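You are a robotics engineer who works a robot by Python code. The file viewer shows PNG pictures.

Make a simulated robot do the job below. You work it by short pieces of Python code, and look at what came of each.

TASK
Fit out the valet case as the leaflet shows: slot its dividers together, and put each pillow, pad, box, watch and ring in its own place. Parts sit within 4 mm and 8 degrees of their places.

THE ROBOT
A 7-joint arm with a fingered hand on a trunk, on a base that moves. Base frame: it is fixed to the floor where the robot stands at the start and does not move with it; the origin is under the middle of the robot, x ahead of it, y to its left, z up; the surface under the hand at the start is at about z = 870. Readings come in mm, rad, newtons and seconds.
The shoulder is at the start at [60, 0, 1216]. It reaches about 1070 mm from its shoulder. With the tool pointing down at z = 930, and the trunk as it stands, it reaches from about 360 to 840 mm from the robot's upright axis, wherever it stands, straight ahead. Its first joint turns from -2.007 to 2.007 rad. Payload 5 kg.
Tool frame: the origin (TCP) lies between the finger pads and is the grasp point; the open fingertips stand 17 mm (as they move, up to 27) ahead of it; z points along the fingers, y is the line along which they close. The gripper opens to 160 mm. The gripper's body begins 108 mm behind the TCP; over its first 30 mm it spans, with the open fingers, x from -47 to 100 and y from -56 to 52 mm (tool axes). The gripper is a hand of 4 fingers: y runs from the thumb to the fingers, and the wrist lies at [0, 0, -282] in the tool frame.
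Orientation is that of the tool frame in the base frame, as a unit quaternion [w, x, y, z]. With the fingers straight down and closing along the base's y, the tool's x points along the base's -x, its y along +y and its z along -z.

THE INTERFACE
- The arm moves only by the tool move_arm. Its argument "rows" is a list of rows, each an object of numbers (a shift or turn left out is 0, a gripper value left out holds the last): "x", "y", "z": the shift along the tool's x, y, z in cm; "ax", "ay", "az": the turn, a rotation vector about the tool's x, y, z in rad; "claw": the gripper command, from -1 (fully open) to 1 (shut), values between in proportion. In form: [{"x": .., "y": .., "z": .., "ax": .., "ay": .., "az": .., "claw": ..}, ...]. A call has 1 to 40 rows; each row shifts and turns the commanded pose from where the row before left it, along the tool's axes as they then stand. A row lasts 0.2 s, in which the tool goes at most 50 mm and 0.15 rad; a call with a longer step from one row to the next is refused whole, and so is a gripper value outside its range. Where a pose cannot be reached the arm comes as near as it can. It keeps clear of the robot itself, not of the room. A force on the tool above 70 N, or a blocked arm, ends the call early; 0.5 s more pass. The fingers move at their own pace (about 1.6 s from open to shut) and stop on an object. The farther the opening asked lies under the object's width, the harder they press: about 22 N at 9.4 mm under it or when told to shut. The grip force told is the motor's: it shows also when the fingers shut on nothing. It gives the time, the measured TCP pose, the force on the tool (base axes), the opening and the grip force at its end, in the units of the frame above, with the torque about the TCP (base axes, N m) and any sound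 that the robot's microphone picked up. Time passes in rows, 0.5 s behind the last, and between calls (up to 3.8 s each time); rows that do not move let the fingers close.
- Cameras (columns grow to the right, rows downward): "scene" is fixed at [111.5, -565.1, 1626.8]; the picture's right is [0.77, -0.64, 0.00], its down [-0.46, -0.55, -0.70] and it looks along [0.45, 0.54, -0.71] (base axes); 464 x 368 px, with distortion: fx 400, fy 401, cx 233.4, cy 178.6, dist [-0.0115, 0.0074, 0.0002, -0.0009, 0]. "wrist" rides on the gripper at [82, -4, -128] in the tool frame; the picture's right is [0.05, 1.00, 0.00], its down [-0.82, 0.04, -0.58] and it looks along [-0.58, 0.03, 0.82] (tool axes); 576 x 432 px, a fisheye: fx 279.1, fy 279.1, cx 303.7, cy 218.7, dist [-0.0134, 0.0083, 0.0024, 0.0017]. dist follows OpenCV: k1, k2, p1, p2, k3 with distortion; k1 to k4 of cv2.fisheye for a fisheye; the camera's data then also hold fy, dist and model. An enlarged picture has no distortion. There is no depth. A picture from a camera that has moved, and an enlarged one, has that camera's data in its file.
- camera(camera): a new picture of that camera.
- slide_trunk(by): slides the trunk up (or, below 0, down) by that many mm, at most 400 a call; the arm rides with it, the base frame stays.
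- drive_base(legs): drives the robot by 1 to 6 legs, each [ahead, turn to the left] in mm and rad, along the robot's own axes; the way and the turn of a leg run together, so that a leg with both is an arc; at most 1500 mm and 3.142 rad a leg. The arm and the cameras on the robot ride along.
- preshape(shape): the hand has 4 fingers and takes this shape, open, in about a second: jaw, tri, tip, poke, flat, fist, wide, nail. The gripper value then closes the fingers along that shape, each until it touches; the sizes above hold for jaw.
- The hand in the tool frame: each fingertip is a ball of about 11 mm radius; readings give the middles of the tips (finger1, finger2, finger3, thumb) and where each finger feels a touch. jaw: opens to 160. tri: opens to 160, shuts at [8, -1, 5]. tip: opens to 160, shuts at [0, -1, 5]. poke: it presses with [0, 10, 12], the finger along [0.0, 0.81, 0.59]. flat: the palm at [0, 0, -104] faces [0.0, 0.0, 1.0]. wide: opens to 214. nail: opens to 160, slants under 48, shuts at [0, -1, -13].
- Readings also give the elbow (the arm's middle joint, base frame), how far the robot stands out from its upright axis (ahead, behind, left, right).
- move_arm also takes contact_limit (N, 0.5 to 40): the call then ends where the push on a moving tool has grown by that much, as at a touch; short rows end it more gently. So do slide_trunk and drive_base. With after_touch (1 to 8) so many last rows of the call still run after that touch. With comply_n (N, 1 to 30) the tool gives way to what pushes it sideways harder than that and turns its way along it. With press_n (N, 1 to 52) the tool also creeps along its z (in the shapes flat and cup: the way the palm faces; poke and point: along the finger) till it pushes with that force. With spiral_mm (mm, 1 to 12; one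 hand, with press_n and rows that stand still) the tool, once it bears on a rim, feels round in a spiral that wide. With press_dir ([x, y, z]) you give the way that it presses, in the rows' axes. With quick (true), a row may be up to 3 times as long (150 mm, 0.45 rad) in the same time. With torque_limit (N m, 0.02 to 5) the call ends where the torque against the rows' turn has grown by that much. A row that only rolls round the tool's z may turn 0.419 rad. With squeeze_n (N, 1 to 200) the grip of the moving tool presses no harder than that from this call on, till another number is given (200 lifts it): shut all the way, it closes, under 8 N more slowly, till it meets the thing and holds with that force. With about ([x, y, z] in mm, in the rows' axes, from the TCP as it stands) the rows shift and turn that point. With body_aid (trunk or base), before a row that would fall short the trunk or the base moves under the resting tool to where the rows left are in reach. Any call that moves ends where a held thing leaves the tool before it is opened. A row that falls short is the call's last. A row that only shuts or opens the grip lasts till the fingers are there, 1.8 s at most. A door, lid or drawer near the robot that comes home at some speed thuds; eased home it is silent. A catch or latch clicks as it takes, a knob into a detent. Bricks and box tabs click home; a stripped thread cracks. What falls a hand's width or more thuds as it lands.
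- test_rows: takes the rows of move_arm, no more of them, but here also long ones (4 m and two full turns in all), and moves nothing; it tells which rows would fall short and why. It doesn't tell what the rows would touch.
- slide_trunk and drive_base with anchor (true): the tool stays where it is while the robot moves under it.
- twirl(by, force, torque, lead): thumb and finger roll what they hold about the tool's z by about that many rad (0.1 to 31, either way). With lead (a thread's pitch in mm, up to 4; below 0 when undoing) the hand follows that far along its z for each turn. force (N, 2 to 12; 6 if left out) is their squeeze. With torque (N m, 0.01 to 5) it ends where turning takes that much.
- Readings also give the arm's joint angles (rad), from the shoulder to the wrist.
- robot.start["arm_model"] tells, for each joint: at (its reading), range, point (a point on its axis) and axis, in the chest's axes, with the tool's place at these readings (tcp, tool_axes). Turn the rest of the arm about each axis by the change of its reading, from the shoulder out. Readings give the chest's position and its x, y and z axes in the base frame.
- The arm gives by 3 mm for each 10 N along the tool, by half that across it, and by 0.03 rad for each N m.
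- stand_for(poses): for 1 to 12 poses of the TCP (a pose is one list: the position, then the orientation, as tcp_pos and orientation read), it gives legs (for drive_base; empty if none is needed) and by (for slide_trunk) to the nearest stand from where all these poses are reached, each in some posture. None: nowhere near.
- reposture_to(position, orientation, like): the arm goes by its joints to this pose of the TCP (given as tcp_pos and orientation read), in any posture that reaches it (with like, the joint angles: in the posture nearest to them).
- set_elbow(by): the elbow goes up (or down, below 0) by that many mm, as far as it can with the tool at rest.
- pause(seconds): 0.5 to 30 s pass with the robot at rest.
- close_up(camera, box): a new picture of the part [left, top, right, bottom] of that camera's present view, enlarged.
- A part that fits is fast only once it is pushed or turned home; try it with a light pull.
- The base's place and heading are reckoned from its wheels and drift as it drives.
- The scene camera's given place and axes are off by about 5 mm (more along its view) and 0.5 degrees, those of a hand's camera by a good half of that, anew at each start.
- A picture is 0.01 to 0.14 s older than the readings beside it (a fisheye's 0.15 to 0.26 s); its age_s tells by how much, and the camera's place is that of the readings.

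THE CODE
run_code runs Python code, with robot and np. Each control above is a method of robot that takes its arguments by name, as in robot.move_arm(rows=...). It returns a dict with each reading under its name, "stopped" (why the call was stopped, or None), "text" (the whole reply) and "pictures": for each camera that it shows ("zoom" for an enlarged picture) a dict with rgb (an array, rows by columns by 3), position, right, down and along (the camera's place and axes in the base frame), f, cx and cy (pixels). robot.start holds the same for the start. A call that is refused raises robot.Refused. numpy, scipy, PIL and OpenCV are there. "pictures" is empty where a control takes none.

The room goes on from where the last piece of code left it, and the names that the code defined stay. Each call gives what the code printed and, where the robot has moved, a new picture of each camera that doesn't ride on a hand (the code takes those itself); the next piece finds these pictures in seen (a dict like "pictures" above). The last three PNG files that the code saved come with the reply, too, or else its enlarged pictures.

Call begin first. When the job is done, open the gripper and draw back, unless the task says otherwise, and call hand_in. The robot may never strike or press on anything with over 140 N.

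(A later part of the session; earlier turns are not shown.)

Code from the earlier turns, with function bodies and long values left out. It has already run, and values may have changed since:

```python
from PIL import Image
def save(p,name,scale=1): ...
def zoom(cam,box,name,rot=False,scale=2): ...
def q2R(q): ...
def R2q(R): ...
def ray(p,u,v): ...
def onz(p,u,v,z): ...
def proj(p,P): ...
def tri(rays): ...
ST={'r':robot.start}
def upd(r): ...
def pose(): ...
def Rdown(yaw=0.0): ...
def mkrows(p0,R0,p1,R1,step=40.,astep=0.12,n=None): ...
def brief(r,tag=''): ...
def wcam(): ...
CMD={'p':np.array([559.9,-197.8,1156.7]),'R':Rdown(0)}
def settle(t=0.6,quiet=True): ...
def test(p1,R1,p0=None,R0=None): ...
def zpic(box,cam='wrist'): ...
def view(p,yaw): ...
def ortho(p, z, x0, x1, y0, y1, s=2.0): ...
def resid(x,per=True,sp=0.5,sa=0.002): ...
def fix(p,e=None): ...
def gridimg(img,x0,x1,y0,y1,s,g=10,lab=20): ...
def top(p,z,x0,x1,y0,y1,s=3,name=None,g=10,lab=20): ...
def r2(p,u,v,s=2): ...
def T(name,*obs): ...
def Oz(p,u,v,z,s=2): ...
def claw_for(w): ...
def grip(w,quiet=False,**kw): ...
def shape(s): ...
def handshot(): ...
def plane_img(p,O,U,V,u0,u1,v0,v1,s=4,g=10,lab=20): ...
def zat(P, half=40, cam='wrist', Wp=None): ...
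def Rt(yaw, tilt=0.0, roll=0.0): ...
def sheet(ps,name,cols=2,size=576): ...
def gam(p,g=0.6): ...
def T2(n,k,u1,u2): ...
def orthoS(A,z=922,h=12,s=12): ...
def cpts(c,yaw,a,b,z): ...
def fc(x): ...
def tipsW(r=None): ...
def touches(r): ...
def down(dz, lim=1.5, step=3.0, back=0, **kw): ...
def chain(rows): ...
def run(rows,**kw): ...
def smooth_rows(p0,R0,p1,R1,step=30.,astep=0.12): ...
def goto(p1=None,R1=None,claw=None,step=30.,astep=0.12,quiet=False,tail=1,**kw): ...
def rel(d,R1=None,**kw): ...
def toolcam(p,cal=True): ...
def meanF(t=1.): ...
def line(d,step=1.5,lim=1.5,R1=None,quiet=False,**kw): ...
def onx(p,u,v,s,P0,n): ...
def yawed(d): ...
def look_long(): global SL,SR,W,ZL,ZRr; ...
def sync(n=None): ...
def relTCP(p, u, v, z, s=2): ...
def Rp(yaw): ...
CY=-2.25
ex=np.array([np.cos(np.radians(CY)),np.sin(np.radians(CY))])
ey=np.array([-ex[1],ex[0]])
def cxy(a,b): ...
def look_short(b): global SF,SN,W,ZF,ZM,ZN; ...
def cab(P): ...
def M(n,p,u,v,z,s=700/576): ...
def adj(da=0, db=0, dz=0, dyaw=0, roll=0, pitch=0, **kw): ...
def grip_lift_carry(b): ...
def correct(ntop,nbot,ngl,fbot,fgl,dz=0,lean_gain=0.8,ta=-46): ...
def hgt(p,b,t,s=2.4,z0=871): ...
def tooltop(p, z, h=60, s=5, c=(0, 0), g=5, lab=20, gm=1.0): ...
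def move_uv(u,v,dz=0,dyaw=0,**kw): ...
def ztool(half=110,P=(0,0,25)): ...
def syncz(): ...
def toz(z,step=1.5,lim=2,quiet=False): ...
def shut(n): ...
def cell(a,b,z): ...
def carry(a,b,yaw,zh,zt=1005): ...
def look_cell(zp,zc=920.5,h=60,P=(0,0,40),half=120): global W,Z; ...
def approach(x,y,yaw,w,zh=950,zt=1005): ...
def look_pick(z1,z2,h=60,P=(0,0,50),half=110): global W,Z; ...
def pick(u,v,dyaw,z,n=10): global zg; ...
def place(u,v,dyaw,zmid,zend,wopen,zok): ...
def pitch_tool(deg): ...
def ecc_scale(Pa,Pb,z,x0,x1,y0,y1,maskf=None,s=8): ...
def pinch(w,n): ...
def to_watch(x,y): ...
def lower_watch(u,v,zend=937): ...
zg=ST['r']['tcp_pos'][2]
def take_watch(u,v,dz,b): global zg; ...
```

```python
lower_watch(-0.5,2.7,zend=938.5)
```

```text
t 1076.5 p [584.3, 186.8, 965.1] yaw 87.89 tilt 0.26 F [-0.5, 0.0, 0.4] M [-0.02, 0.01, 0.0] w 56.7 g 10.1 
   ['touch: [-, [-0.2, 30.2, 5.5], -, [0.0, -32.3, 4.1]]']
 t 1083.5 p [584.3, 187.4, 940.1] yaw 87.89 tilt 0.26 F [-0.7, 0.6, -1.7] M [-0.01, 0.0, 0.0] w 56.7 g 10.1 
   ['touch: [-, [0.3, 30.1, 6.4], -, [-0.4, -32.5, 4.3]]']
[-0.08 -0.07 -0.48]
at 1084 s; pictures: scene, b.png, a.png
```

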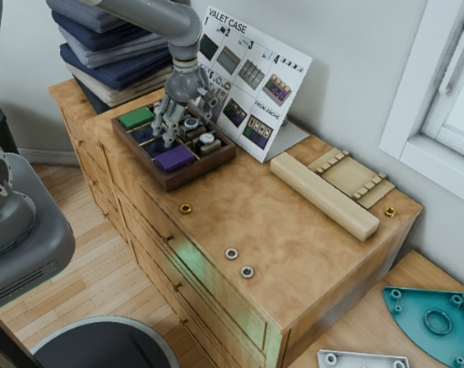

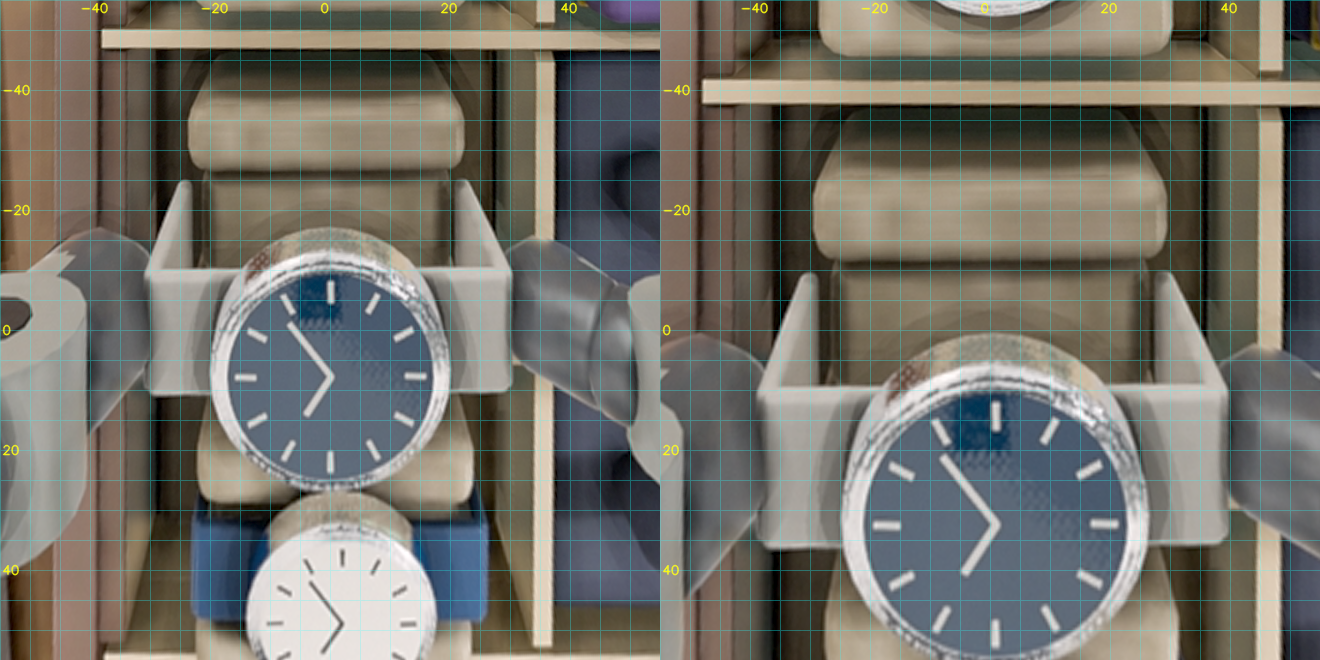

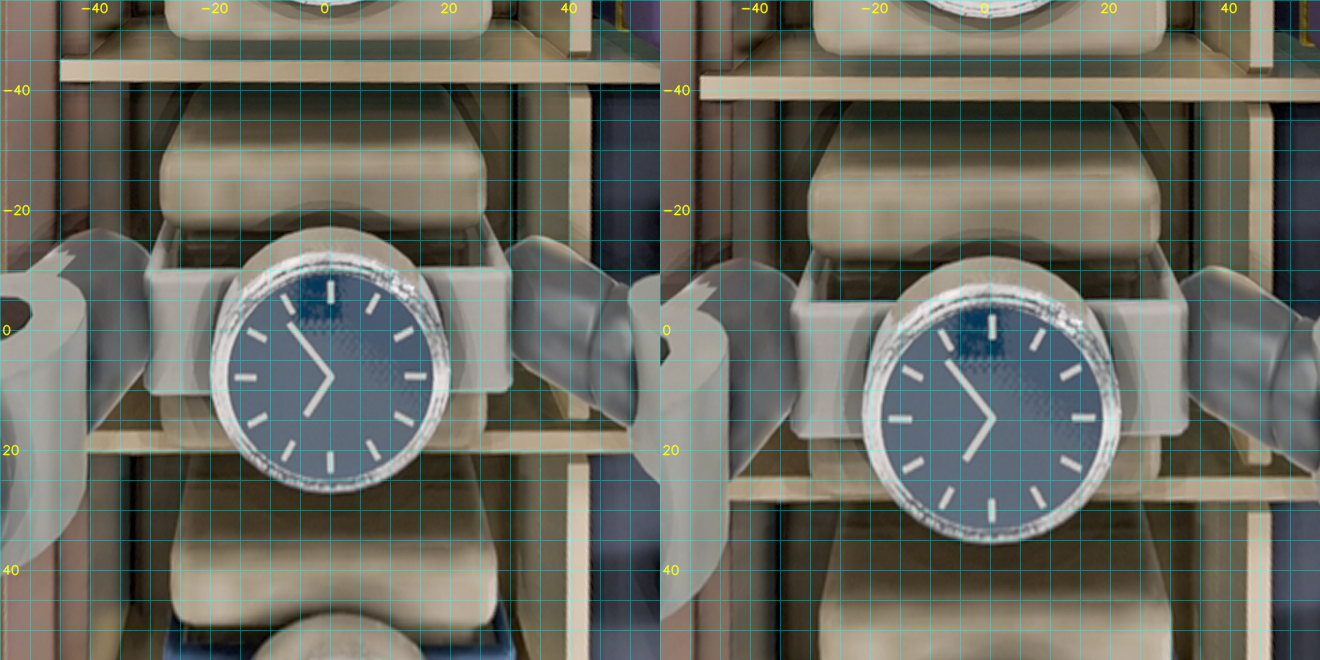

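```python
move_uv(-0.5,-0.7,-2.5,0,quiet=True); settle(0.5,False)
r=grip(64)
r=line([0,0,35],step=3,lim=4)
goto([*CMD['p'][:2],1020],step=15,quiet=True)
goto(cell(-82-48.5,-106.8,1000),Rdown(-180+CY),claw=claw_for(100),quiet=True); settle(1,False)
W=wcam(); Z=zat(cell(-48.5,-106.8,930),half=125,Wp=W)
def ctop(P,z,a0,a1,b0,b1,s=6):
    # top view in the case's axes: up = +a, left = +b ; labels: columns = -b, rows = -a
    O=cell(0,0,z); return plane_img(P,O,-np.array([*ey,0]),-np.array([*ex,0]),-b1,-b0,-a1,-a0,s,5,20)
Image.fromarray(np.hstack([ctop(Z,933.5,-115,15,-160,-55),ctop(Z,920.5,-115,15,-160,-55)])).save('a.png')
```

```text
t 1085.6 p [583.6, 186.2, 937.9] yaw 87.89 tilt 0.16 F [-1.0, -0.9, 0.0] M [0.02, 0.03, -0.03] w 56.7 g 10.1 
 t 1086.9 p [583.5, 186.2, 938.1] yaw 87.89 tilt 0.16 F [-0.8, -0.6, -0.5] M [0.0, 0.01, 0.0] w 63.0 g 0.0 
   tips [[29.5, 119.8, -11.1], [0.1, 41.8, 5.6], [-29.6, 118.7, -10.2], [-0.6, -45.4, 3.1]] []
 t 1089.7 p [584.2, 185.6, 971.8] yaw 87.89 tilt 0.16 F [0.2, 0.5, 0.4] M [-0.01, -0.03, 0.0] w 63.0 g 0.1 
   []
 t 1096.6 p [402.4, 117.0, 1001.9] yaw 178.05 tilt 0.00 F [0.5, -0.4, -0.7] M [0.01, -0.01, 0.0] w 97.2 g 0.0
at 1097 s; pictures: scene, a.png
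```

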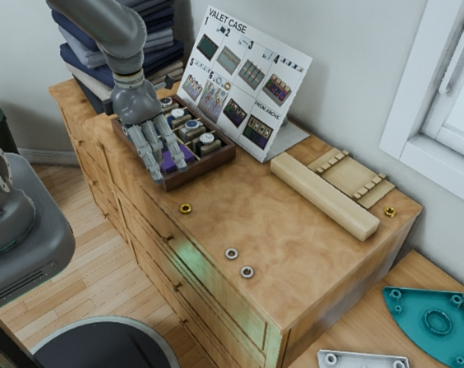

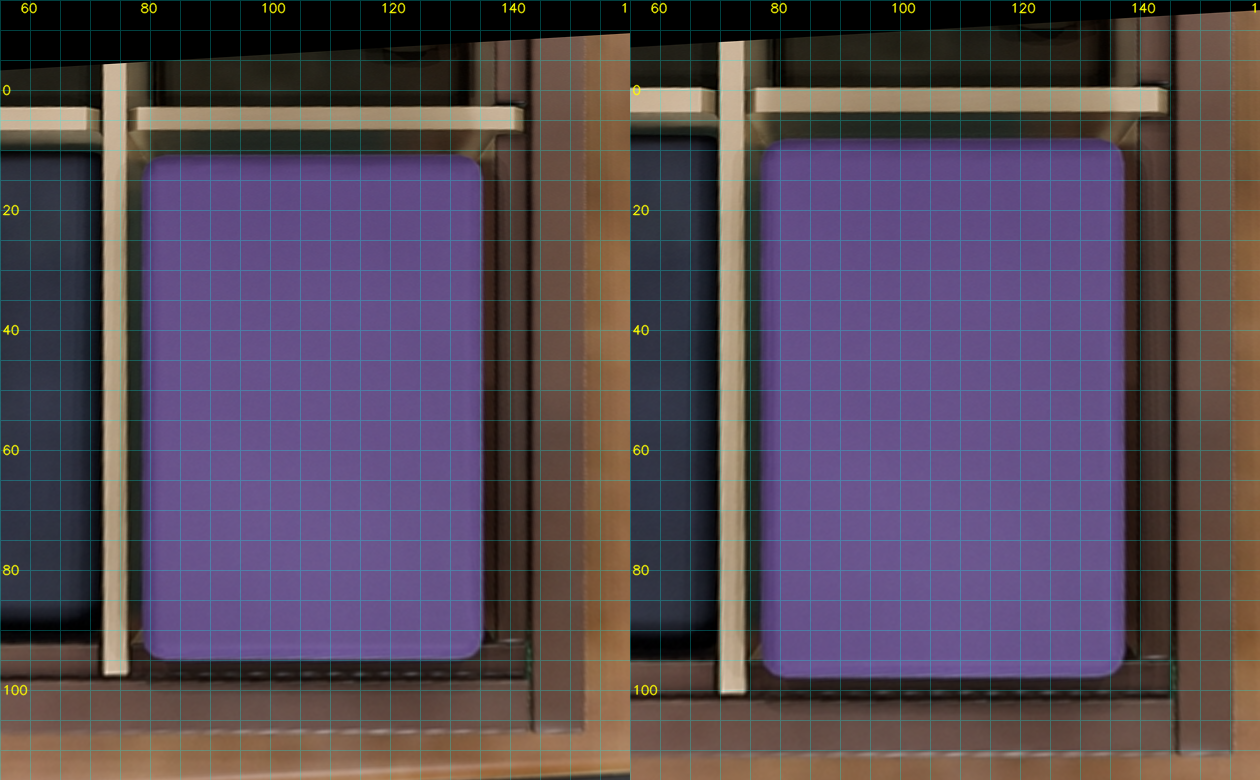

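```python
goto(cell(-114,-122,975),claw=claw_for(4),quiet=True); r=settle(1.5); CMD['p']=np.array(r['tcp_pos'])
goto(cell(-114,-122,955),step=10,contact_limit=2,quiet=True)
r=toz(941.5,1,1.3); settle(0.5,False); print(cab(tipsW()[3]))
look_cell(933.5,920.5,h=70,P=(30,0,10),half=170)
```

```text
t 1104.2 p [418.2, 105.2, 940.9] yaw 178.17 tilt 0.11 F [0.1, -0.5, 0.3] M [0.01, 0.01, -0.01] w 3.8 g 0.0 
   []
 t 1104.8 p [418.1, 105.1, 941.0] yaw 178.05 tilt 0.00 F [-0.8, 0.0, 0.9] M [0.03, -0.02, -0.03] w 3.8 g 0.0 
[-114.18 -107.66  937.8 ]
at 1105 s; pictures: scene, a.png
```

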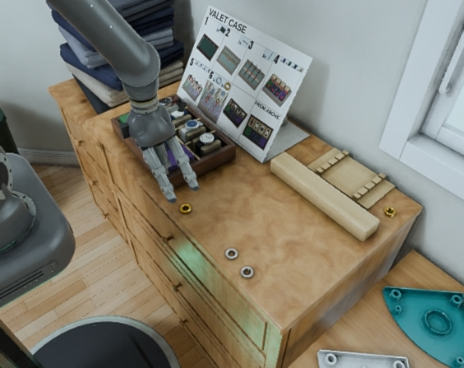

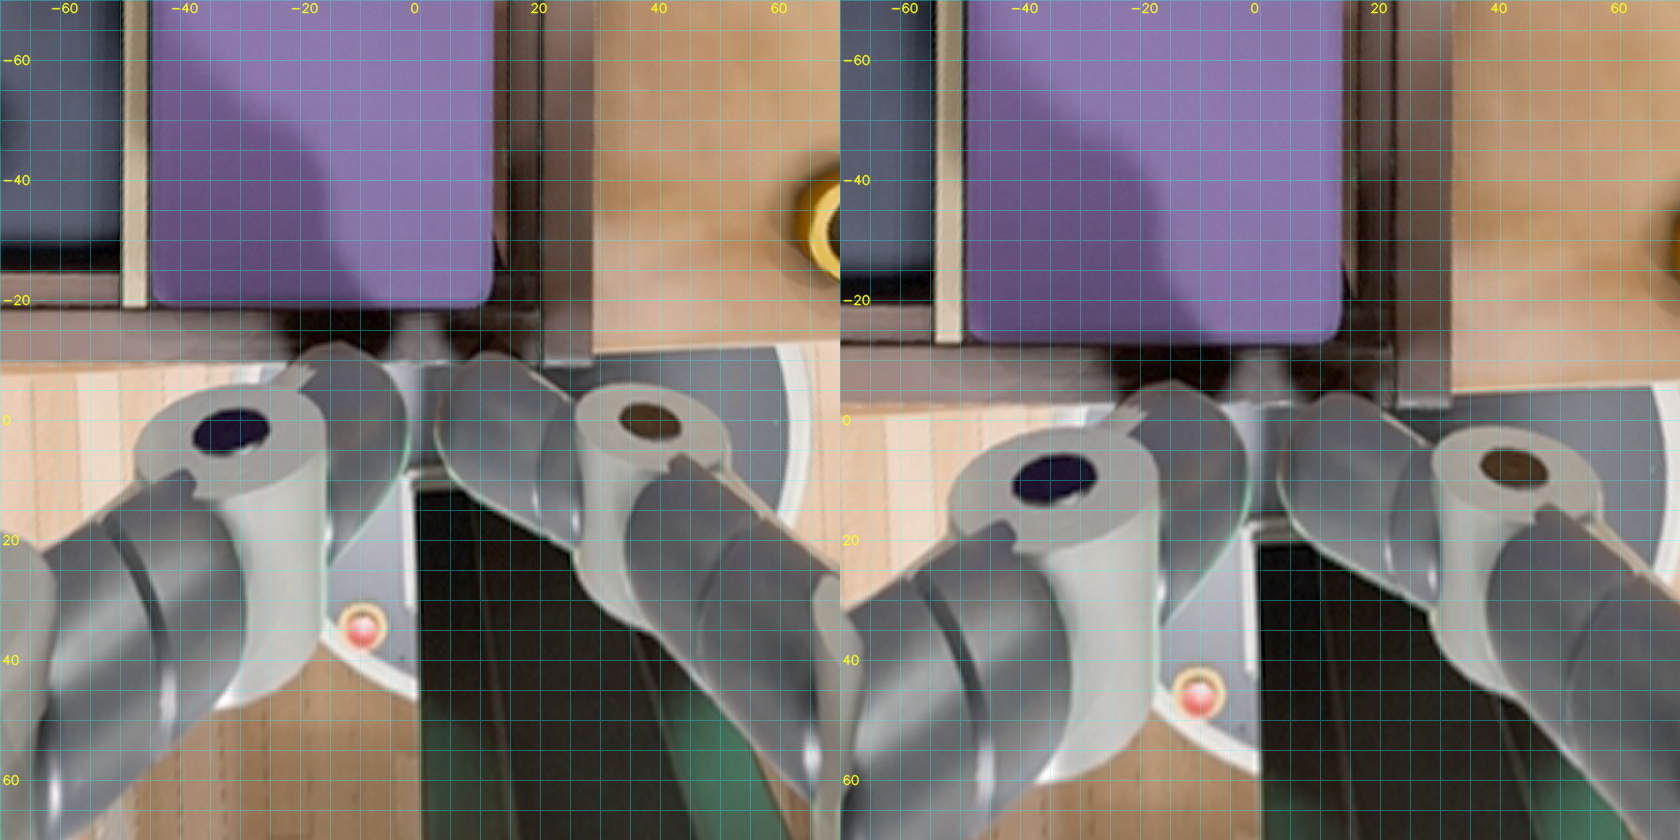

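```python
move_uv(-1.0,0,0,0,quiet=True)
r=line([*(ex*9.5),0],0.7,3); settle(0.5,False)
line([*(-ex*3),0],1,3,quiet=True); line([0,0,30],5,3,quiet=True)
goto(cell(-82-48.5,-106.8,1000),quiet=True); settle(1,False)
W=wcam(); Z=zat(cell(-48.5,-106.8,930),half=140,Wp=W)
Image.fromarray(np.hstack([ctop(Z,933.5,-115,15,-160,-55),ctop(Z,920.5,-115,15,-160,-55)])).save('a.png')
```

```text
t 1108.5 p [428.7, 103.4, 941.6] yaw 178.05 tilt 0.00 F [0.5, -0.6, 0.3] M [0.0, 0.02, 0.01] w 3.8 g 0.1 
   []
 t 1109.0 p [428.8, 103.5, 941.6] yaw 178.05 tilt 0.00 F [0.1, -0.5, -0.9] M [-0.03, 0.0, -0.01] w 3.8 g 0.1 
 t 1113.8 p [401.6, 119.4, 999.8] yaw 178.05 tilt 0.00 F [-0.3, 0.2, 0.4] M [0.03, 0.01, 0.02] w 3.8 g 0.0
at 1114 s; pictures: scene, a.png
```

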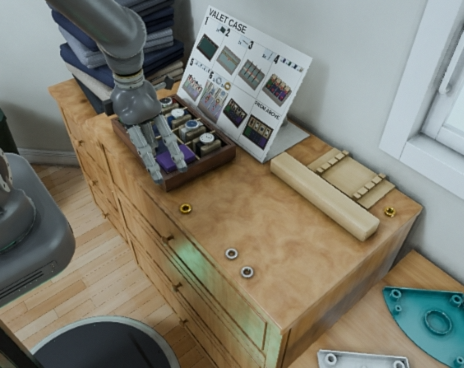

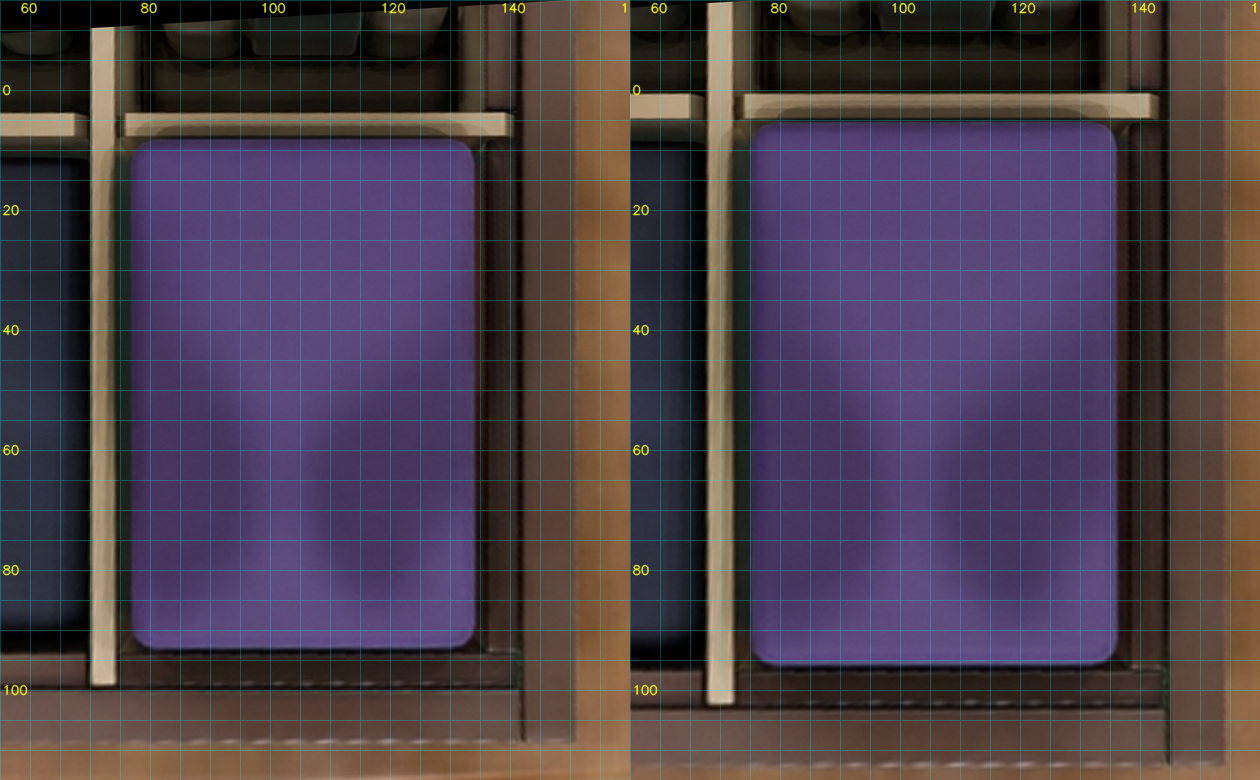

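```python
goto([480,60,1040],quiet=True)
r=shape('nail'); print(r['fingertips'])
for w in [48,36,24]:
    grip(w)
W=wcam(); save(W,'b.png',2)
Zs=robot.close_up(camera='scene',box=[180,70,300,165])['pictures']['zoom']; save(Zs,'a.png',3)
```

```text
[[29.6, 124.3, -15.5], [0.0, 87.7, 8.1], [-30.4, 124.9, -15.1], [0.2, -86.3, 6.5]]
 t 1119.2 p [481.1, 61.6, 1039.5] yaw 178.05 tilt 0.00 F [0.2, -0.8, -0.1] M [0.02, 0.01, 0.0] w 48.4 g 0.1 
   tips [[30.5, 122.7, -12.9], [0.1, 34.2, -12.2], [-29.6, 122.1, -12.5], [-0.1, -37.8, -13.1]] []
 t 1120.5 p [481.1, 61.6, 1039.5] yaw 178.05 tilt 0.00 F [-0.2, -0.2, -0.4] M [-0.01, -0.01, -0.04] w 35.4 g 0.0 
   tips [[30.1, 121.6, -11.8], [0.1, 27.6, -11.0], [-30.4, 124.2, -15.0], [0.1, -30.4, -13.6]] []
 t 1122.0 p [481.1, 61.6, 1039.5] yaw 178.05 tilt 0.00 F [-0.3, -0.5, -0.1] M [0.01, -0.06, 0.05] w 23.8 g 0.1 
   tips [[29.9, 117.8, -9.3], [-0.1, 21.4, -12.2], [-30.3, 121.0, -11.0], [0.1, -24.6, -14.4]] []
at 1122 s; pictures: scene, b.png, a.png
```

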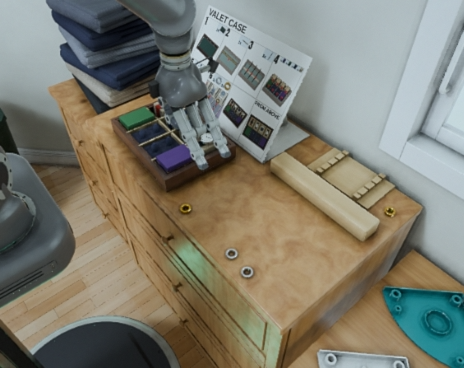

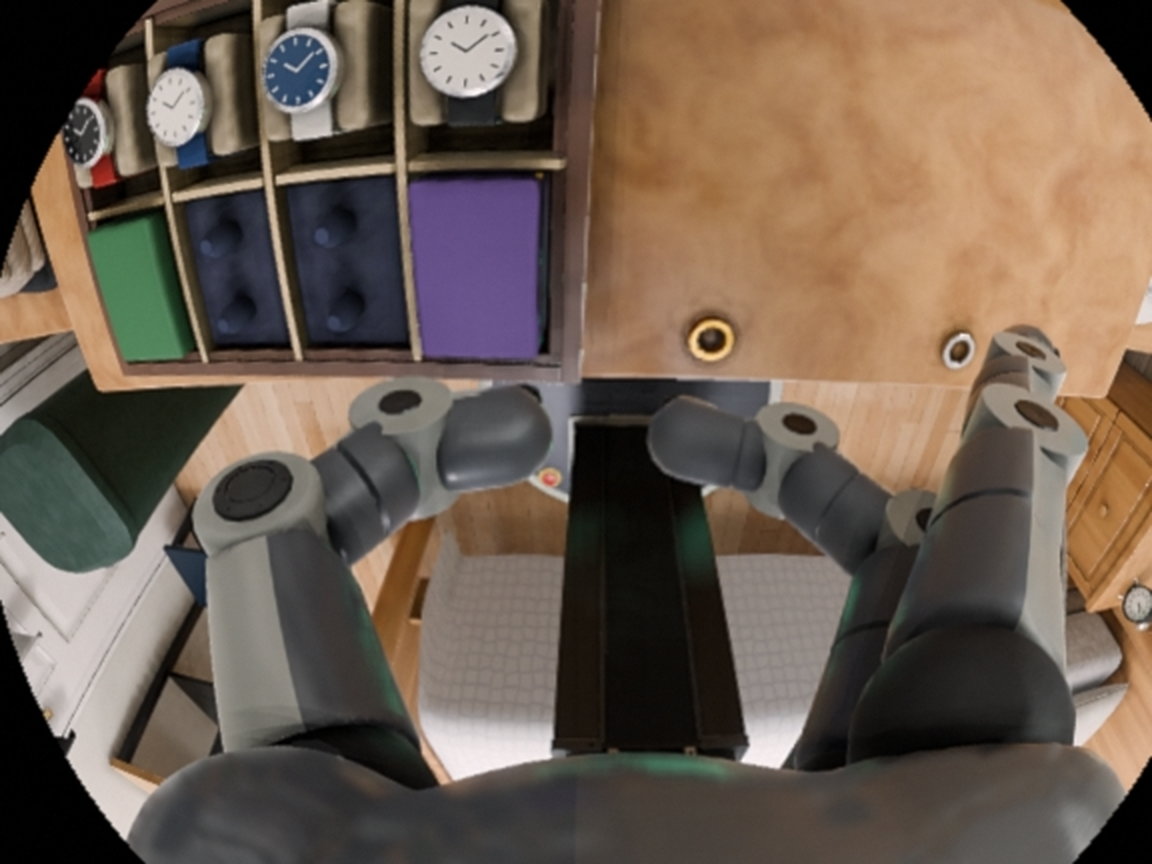

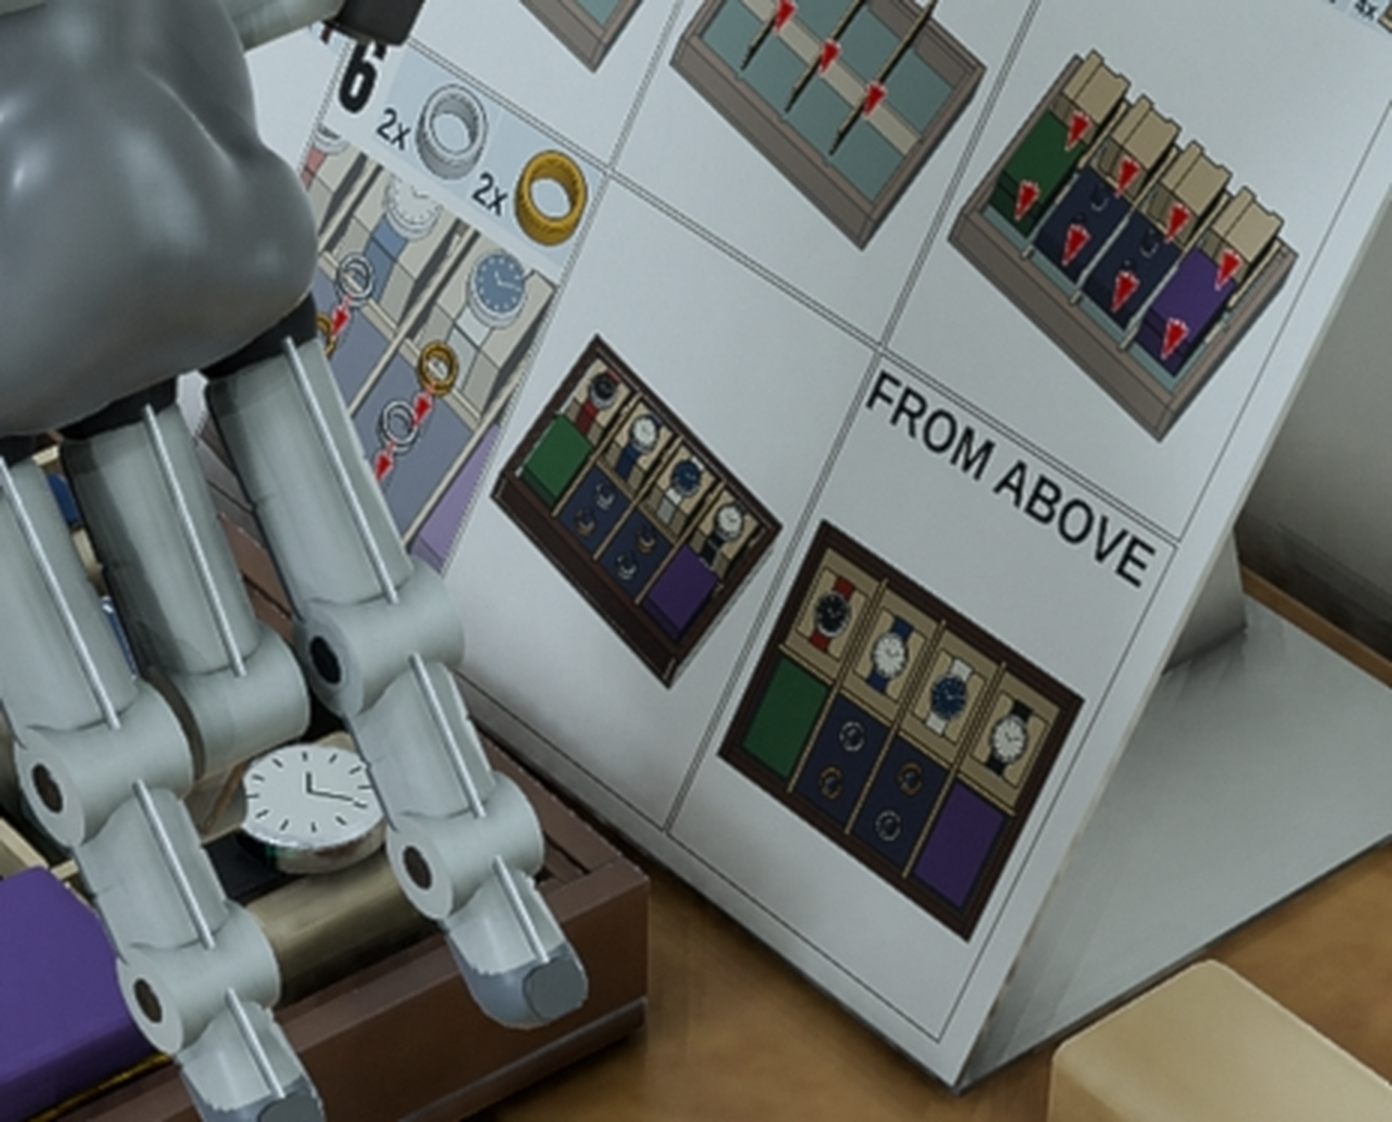

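```python
test([430,-175,880],Rdown(-230))
approach(430,-175,-230,36,zh=900,zt=1010)
look_pick(877.5,870,h=45,P=(0,0,20),half=100)
```

```text
every row is in reach
fingertips at the last pose, as now bent (base frame): [[363.0, -275.0, 889.0], [417.0, -190.0, 892.0], [322.0, -232.0, 891.0], [452.0, -160.0, 894.0]]
 t 1133.1 p [429.0, -176.5, 900.9] yaw 130.71 tilt 0.16 F [0.3, 0.1, -0.4] M [-0.04, 0.01, 0.02] w 35.9 g 0.0
at 1133 s; pictures: scene, a.png
```

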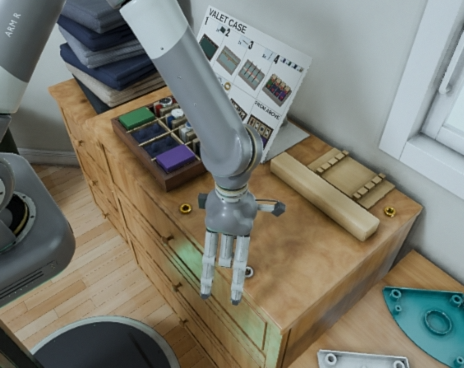

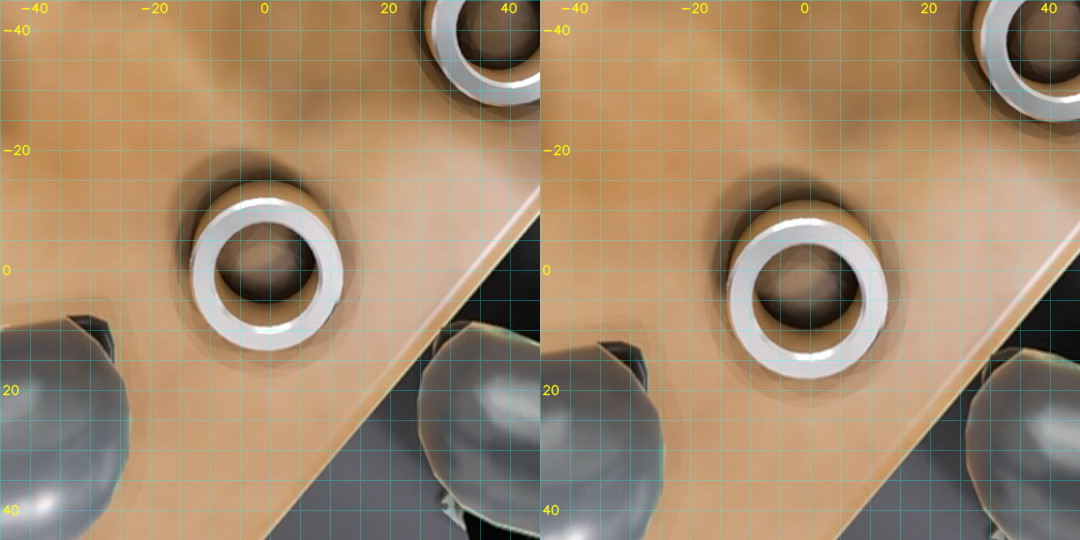

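```python
move_uv(-0.5,0.8,-8,0,quiet=True)
r=toz(876,1.5,2); settle(0.5,False)
look_pick(877.5,870,h=45,P=(0,0,0),half=100); Image.open('a.png').save('b.png')
r=run([dict(x=0.)]*6,press_n=3); brief(r); print(touches(r), r['fingertips'], CMD['p'])
look_pick(877.5,870,h=45,P=(0,0,0),half=100)
```

```text
t 1136.6 p [428.9, -175.1, 876.9] yaw 130.71 tilt 0.11 F [0.0, 0.3, 0.6] M [0.0, 0.01, 0.02] w 35.9 g 0.1 
   []
 t 1137.1 p [428.8, -175.2, 877.2] yaw 130.71 tilt 0.16 F [0.0, -0.4, 0.3] M [0.0, -0.01, 0.0] w 35.9 g 0.0 
 t 1138.7 p [429.3, -176.5, 870.9] yaw 130.71 tilt 0.16 F [-0.6, -0.1, 0.1] M [0.0, -0.02, 0.01] w 35.9 g 0.2 
[] [[30.5, 124.6, -15.6], [-0.1, 27.9, -12.0], [-29.9, 121.9, -13.2], [0.2, -31.1, -14.0]] [ 429.87 -174.07  870.9 ]
at 1139 s; pictures: scene, b.png, a.png
```

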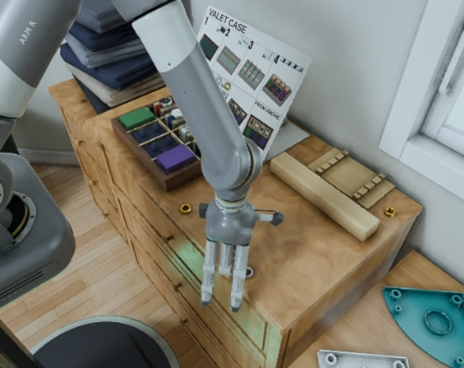

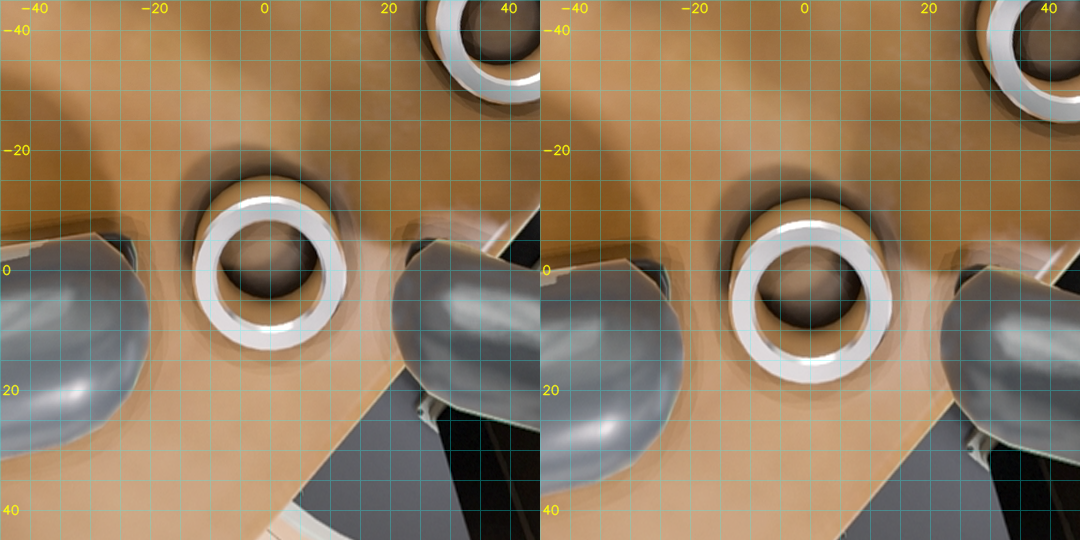

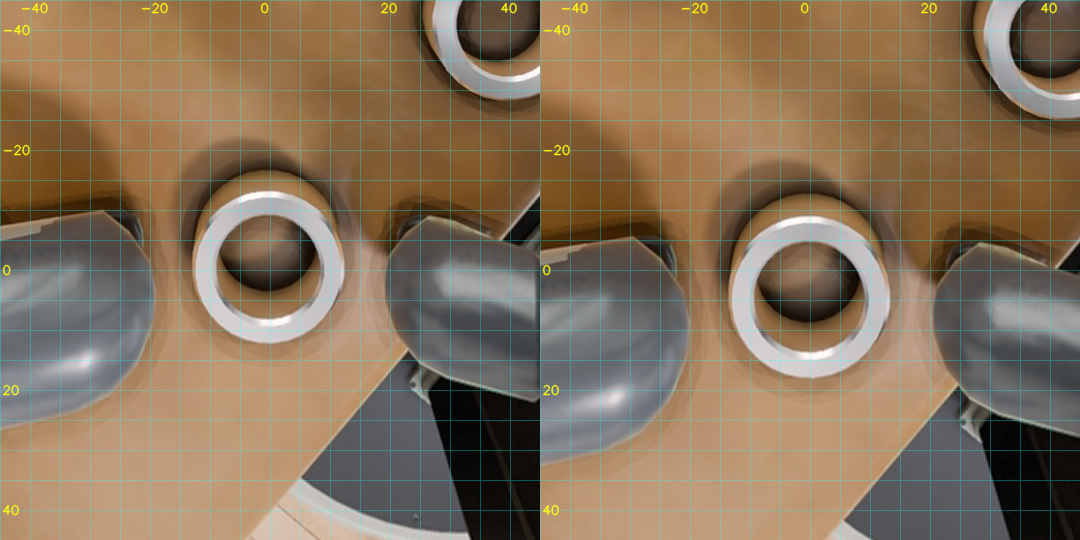

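```python
r=run([dict(x=0.)]*8,press_n=3); brief(r); print(touches(r), r['fingertips'], CMD['p'])
r=run([dict(claw=1.)]+[dict(x=0.)]*3,press_n=3,squeeze_n=5); brief(r); print(touches(r), r['fingertips'], CMD['p'])
zg=r['tcp_pos'][2]
r=run([dict(z=-0.8)]*3+[dict(x=0.)]); brief(r); print(touches(r), r['fingertips'], CMD['p'])
settle(0.5,False)
W=wcam(); Z=ztool(80,(0,0,-3)); save(Z,'a.png',2); save(W,'b.png',2)
```

```text
t 1140.6 p [428.9, -175.8, 868.5] yaw 130.71 tilt 0.16 F [0.0, 1.1, 5.3] M [0.03, -0.01, 0.02] w 35.8 g 0.1 
['touch: [-, [0.3, 22.1, -1.4], -, [-0.3, -30.9, -1.2]]'] [[30.5, 124.6, -15.6], [-0.1, 27.9, -12.0], [-29.9, 121.9, -13.2], [0.2, -31.1, -14.0]] [ 429.87 -174.07  868.5 ]
 t 1141.9 p [429.0, -175.8, 868.5] yaw 130.71 tilt 0.16 F [-0.5, 0.4, 0.8] M [-0.03, 0.0, 0.01] w 21.2 g 4.4 
['touch: [-, [0.8, 10.5, -9.9], -, [-0.1, -15.2, -9.0]]'] [[29.7, 118.7, -10.6], [-0.8, 19.1, -12.5], [-29.8, 118.0, -8.9], [0.5, -25.6, -14.4]] [ 429.87 -174.07  868.5 ]
 t 1143.2 p [428.5, -176.3, 891.3] yaw 130.71 tilt 0.16 F [0.3, 0.2, 0.2] M [0.0, 0.0, 0.02] w 17.3 g 5.1 
['touch: [-, [0.1, 10.4, -4.9], -, [-0.5, -15.0, -1.7]]'] [[29.9, 102.4, 2.7], [0.0, 18.6, -12.6], [-31.0, 100.4, 1.8], [-0.7, -24.0, -13.3]] [ 429.87 -174.07  892.5 ]
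 t 1143.7 p [428.5, -176.2, 891.3] yaw 130.71 tilt 0.16 F [0.2, 0.0, -0.1] M [-0.02, 0.0, 0.05] w 17.2 g 4.7
at 1144 s; pictures: scene, a.png, b.png
```

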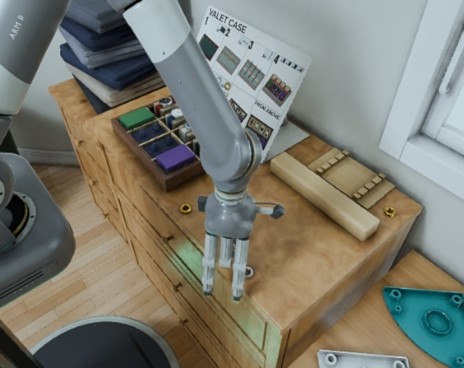

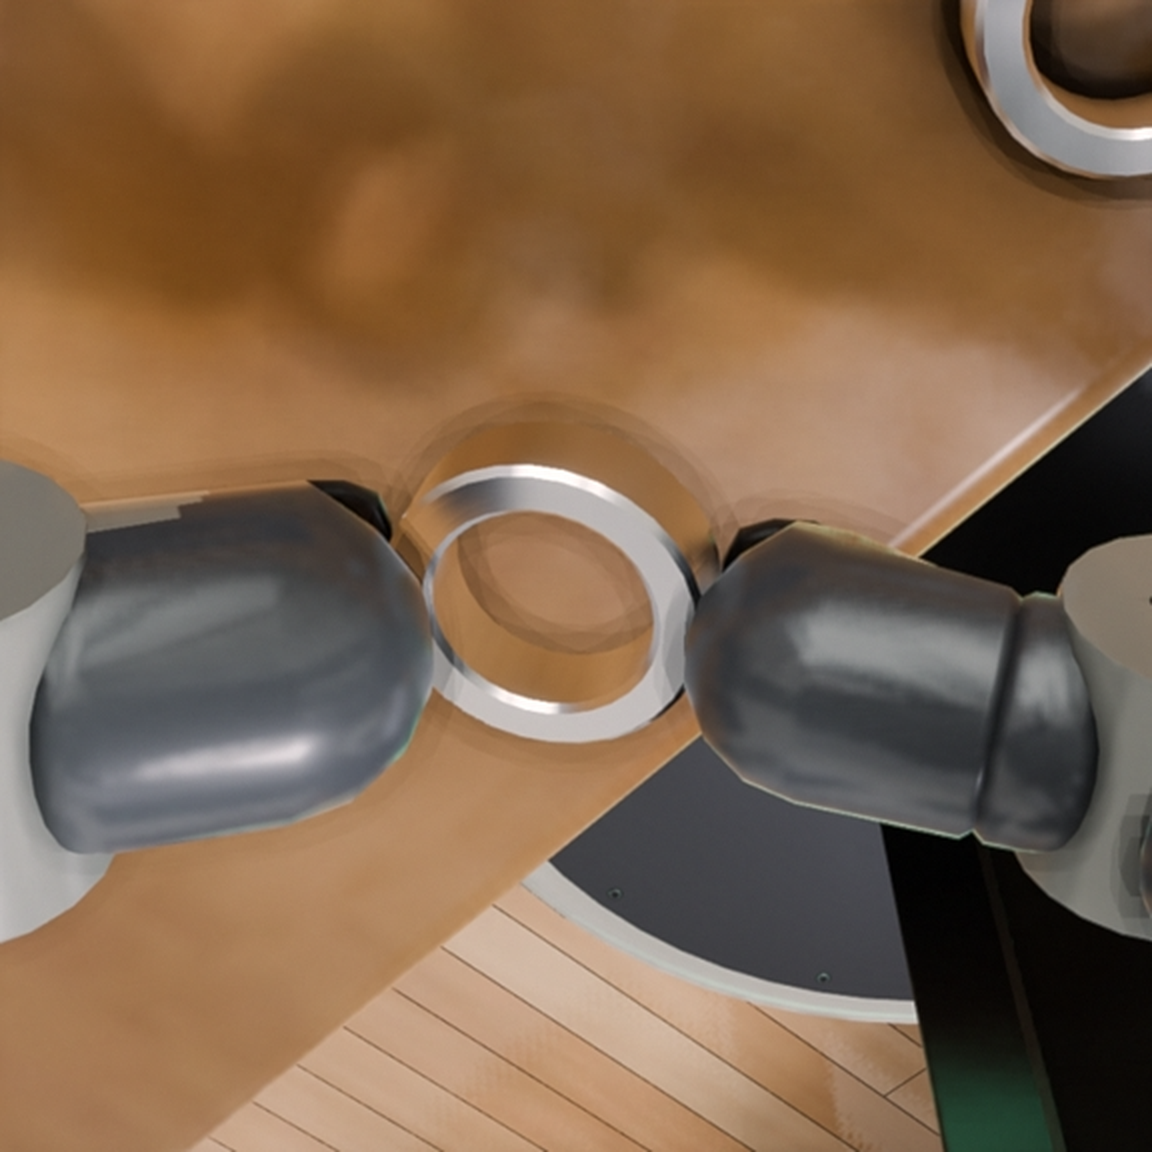

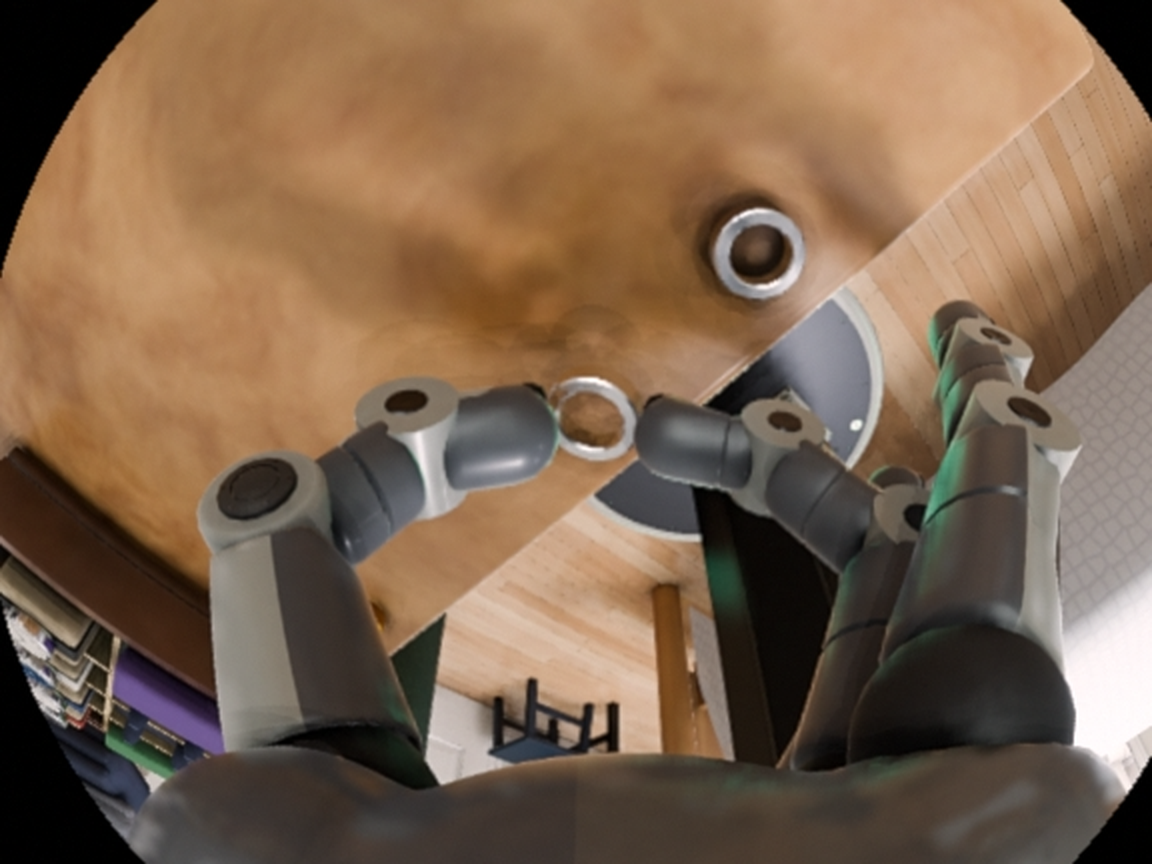

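```python
r=toz(876,1.5,1.5); r=toz(869.5,0.6,1.5); print(meanF())
r=grip(35)
rel([0,0,873.3-ST['r']['tcp_pos'][2]],quiet=True); settle(0.6,False)
look_pick(877.5,870,h=45,P=(0,0,0),half=100)
```

```text
t 1146.4 p [429.9, -174.7, 875.1] yaw 130.71 tilt 0.11 F [0.7, -1.1, -0.5] M [0.0, 0.03, -0.02] w 17.2 g 5.7 
   ['touch: [-, [-0.5, 9.6, -4.0], -, [0.8, -15.3, -2.2]]']
 t 1148.0 p [429.5, -175.2, 874.0] yaw 130.71 tilt 0.16 F [-0.8, -0.3, 0.6] M [0.03, -0.01, 0.03] w 16.8 g 4.8 STOP stopped in row 6: the force on the tool changed by as much as was asked; the commanded pose now lies on the row's line, as far along as the tool got
   ['touch: [-, [0.5, 10.8, -7.1], -, [0.9, -14.6, -2.0]]']
[0.12 0.29 0.32]
 t 1150.6 p [429.5, -175.2, 873.9] yaw 130.71 tilt 0.16 F [0.2, 0.6, -0.4] M [-0.02, -0.01, 0.01] w 34.4 g 0.0 
   tips [[29.6, 121.5, -11.8], [-0.4, 28.7, -11.0], [-30.5, 124.4, -15.3], [0.4, -30.8, -14.1]] []
 t 1151.7 p [429.5, -175.2, 873.9] yaw 130.71 tilt 0.16 F [-0.2, -0.9, 0.5] M [-0.03, -0.03, 0.0] w 34.5 g 0.1
at 1152 s; pictures: scene, a.png
```

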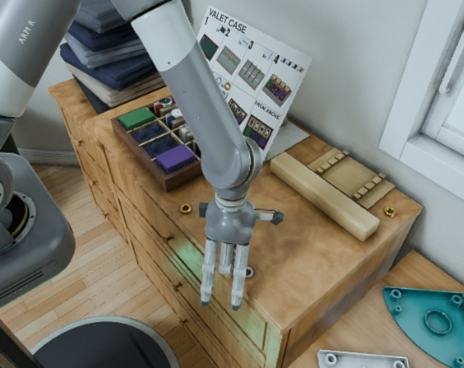

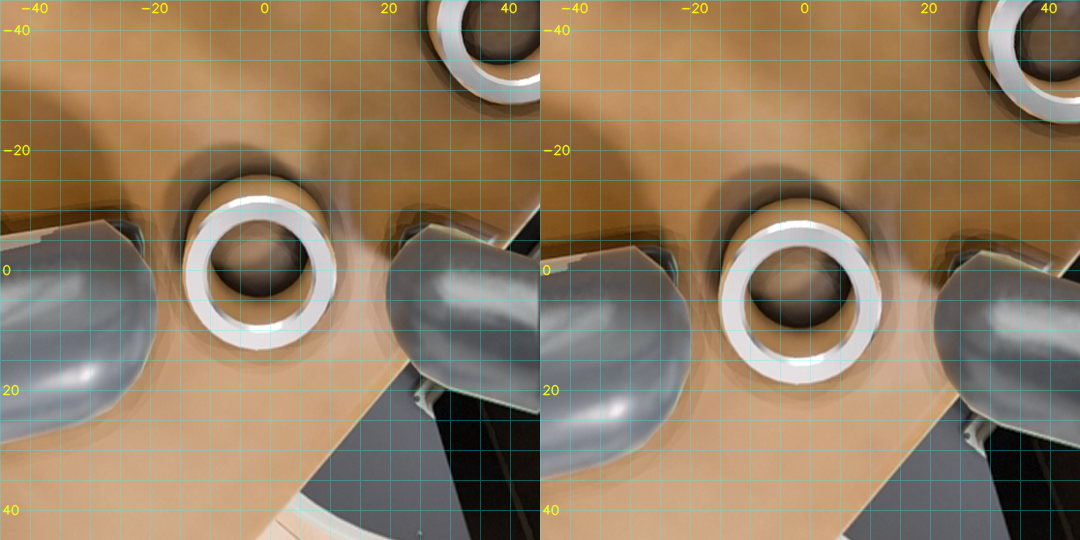

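```python
move_uv(-1.0,0.4,-0.7,0,quiet=True); settle(0.5,False)
r=run([dict(claw=1.)]+[dict(x=0.)]*3,squeeze_n=4); brief(r); print(touches(r), r['fingertips'])
zg=r['tcp_pos'][2]
r=rel([0,0,12],step=4); settle(1.5,False); print(touches(ST['r']), ST['r']['fingertips'])
W=wcam(); Z=ztool(80,(0,0,-3)); save(Z,'a.png',2)
```

```text
t 1152.9 p [427.9, -175.1, 872.8] yaw 130.71 tilt 0.16 F [-0.4, -1.2, 0.2] M [0.01, 0.01, 0.0] w 34.5 g 0.1 
 t 1155.0 p [427.9, -175.0, 873.3] yaw 130.71 tilt 0.16 F [-1.2, 0.5, 2.1] M [0.02, 0.01, 0.01] w 17.7 g 4.2 
['touch: [-, [2.2, 9.3, -4.4], -, [0.0, -15.3, -3.7]]'] [[30.7, 108.0, -1.9], [0.2, 18.3, -11.8], [-29.0, 105.9, -0.7], [0.4, -23.8, -14.5]]
 t 1156.3 p [428.8, -174.9, 884.1] yaw 130.71 tilt 0.16 F [0.4, 1.0, -0.3] M [0.0, -0.01, 0.0] w 17.4 g 4.6 
 t 1157.8 p [428.8, -175.0, 884.0] yaw 130.71 tilt 0.16 F [0.2, 1.3, -0.5] M [0.01, 0.0, 0.01] w 17.4 g 4.1 
['touch: [-, [2.5, 9.4, -4.0], -, [0.8, -15.2, -2.8]]'] [[29.0, 106.2, -0.9], [0.2, 18.3, -11.8], [-29.0, 105.9, -0.7], [0.4, -23.8, -14.5]]
at 1158 s; pictures: scene, a.png
```

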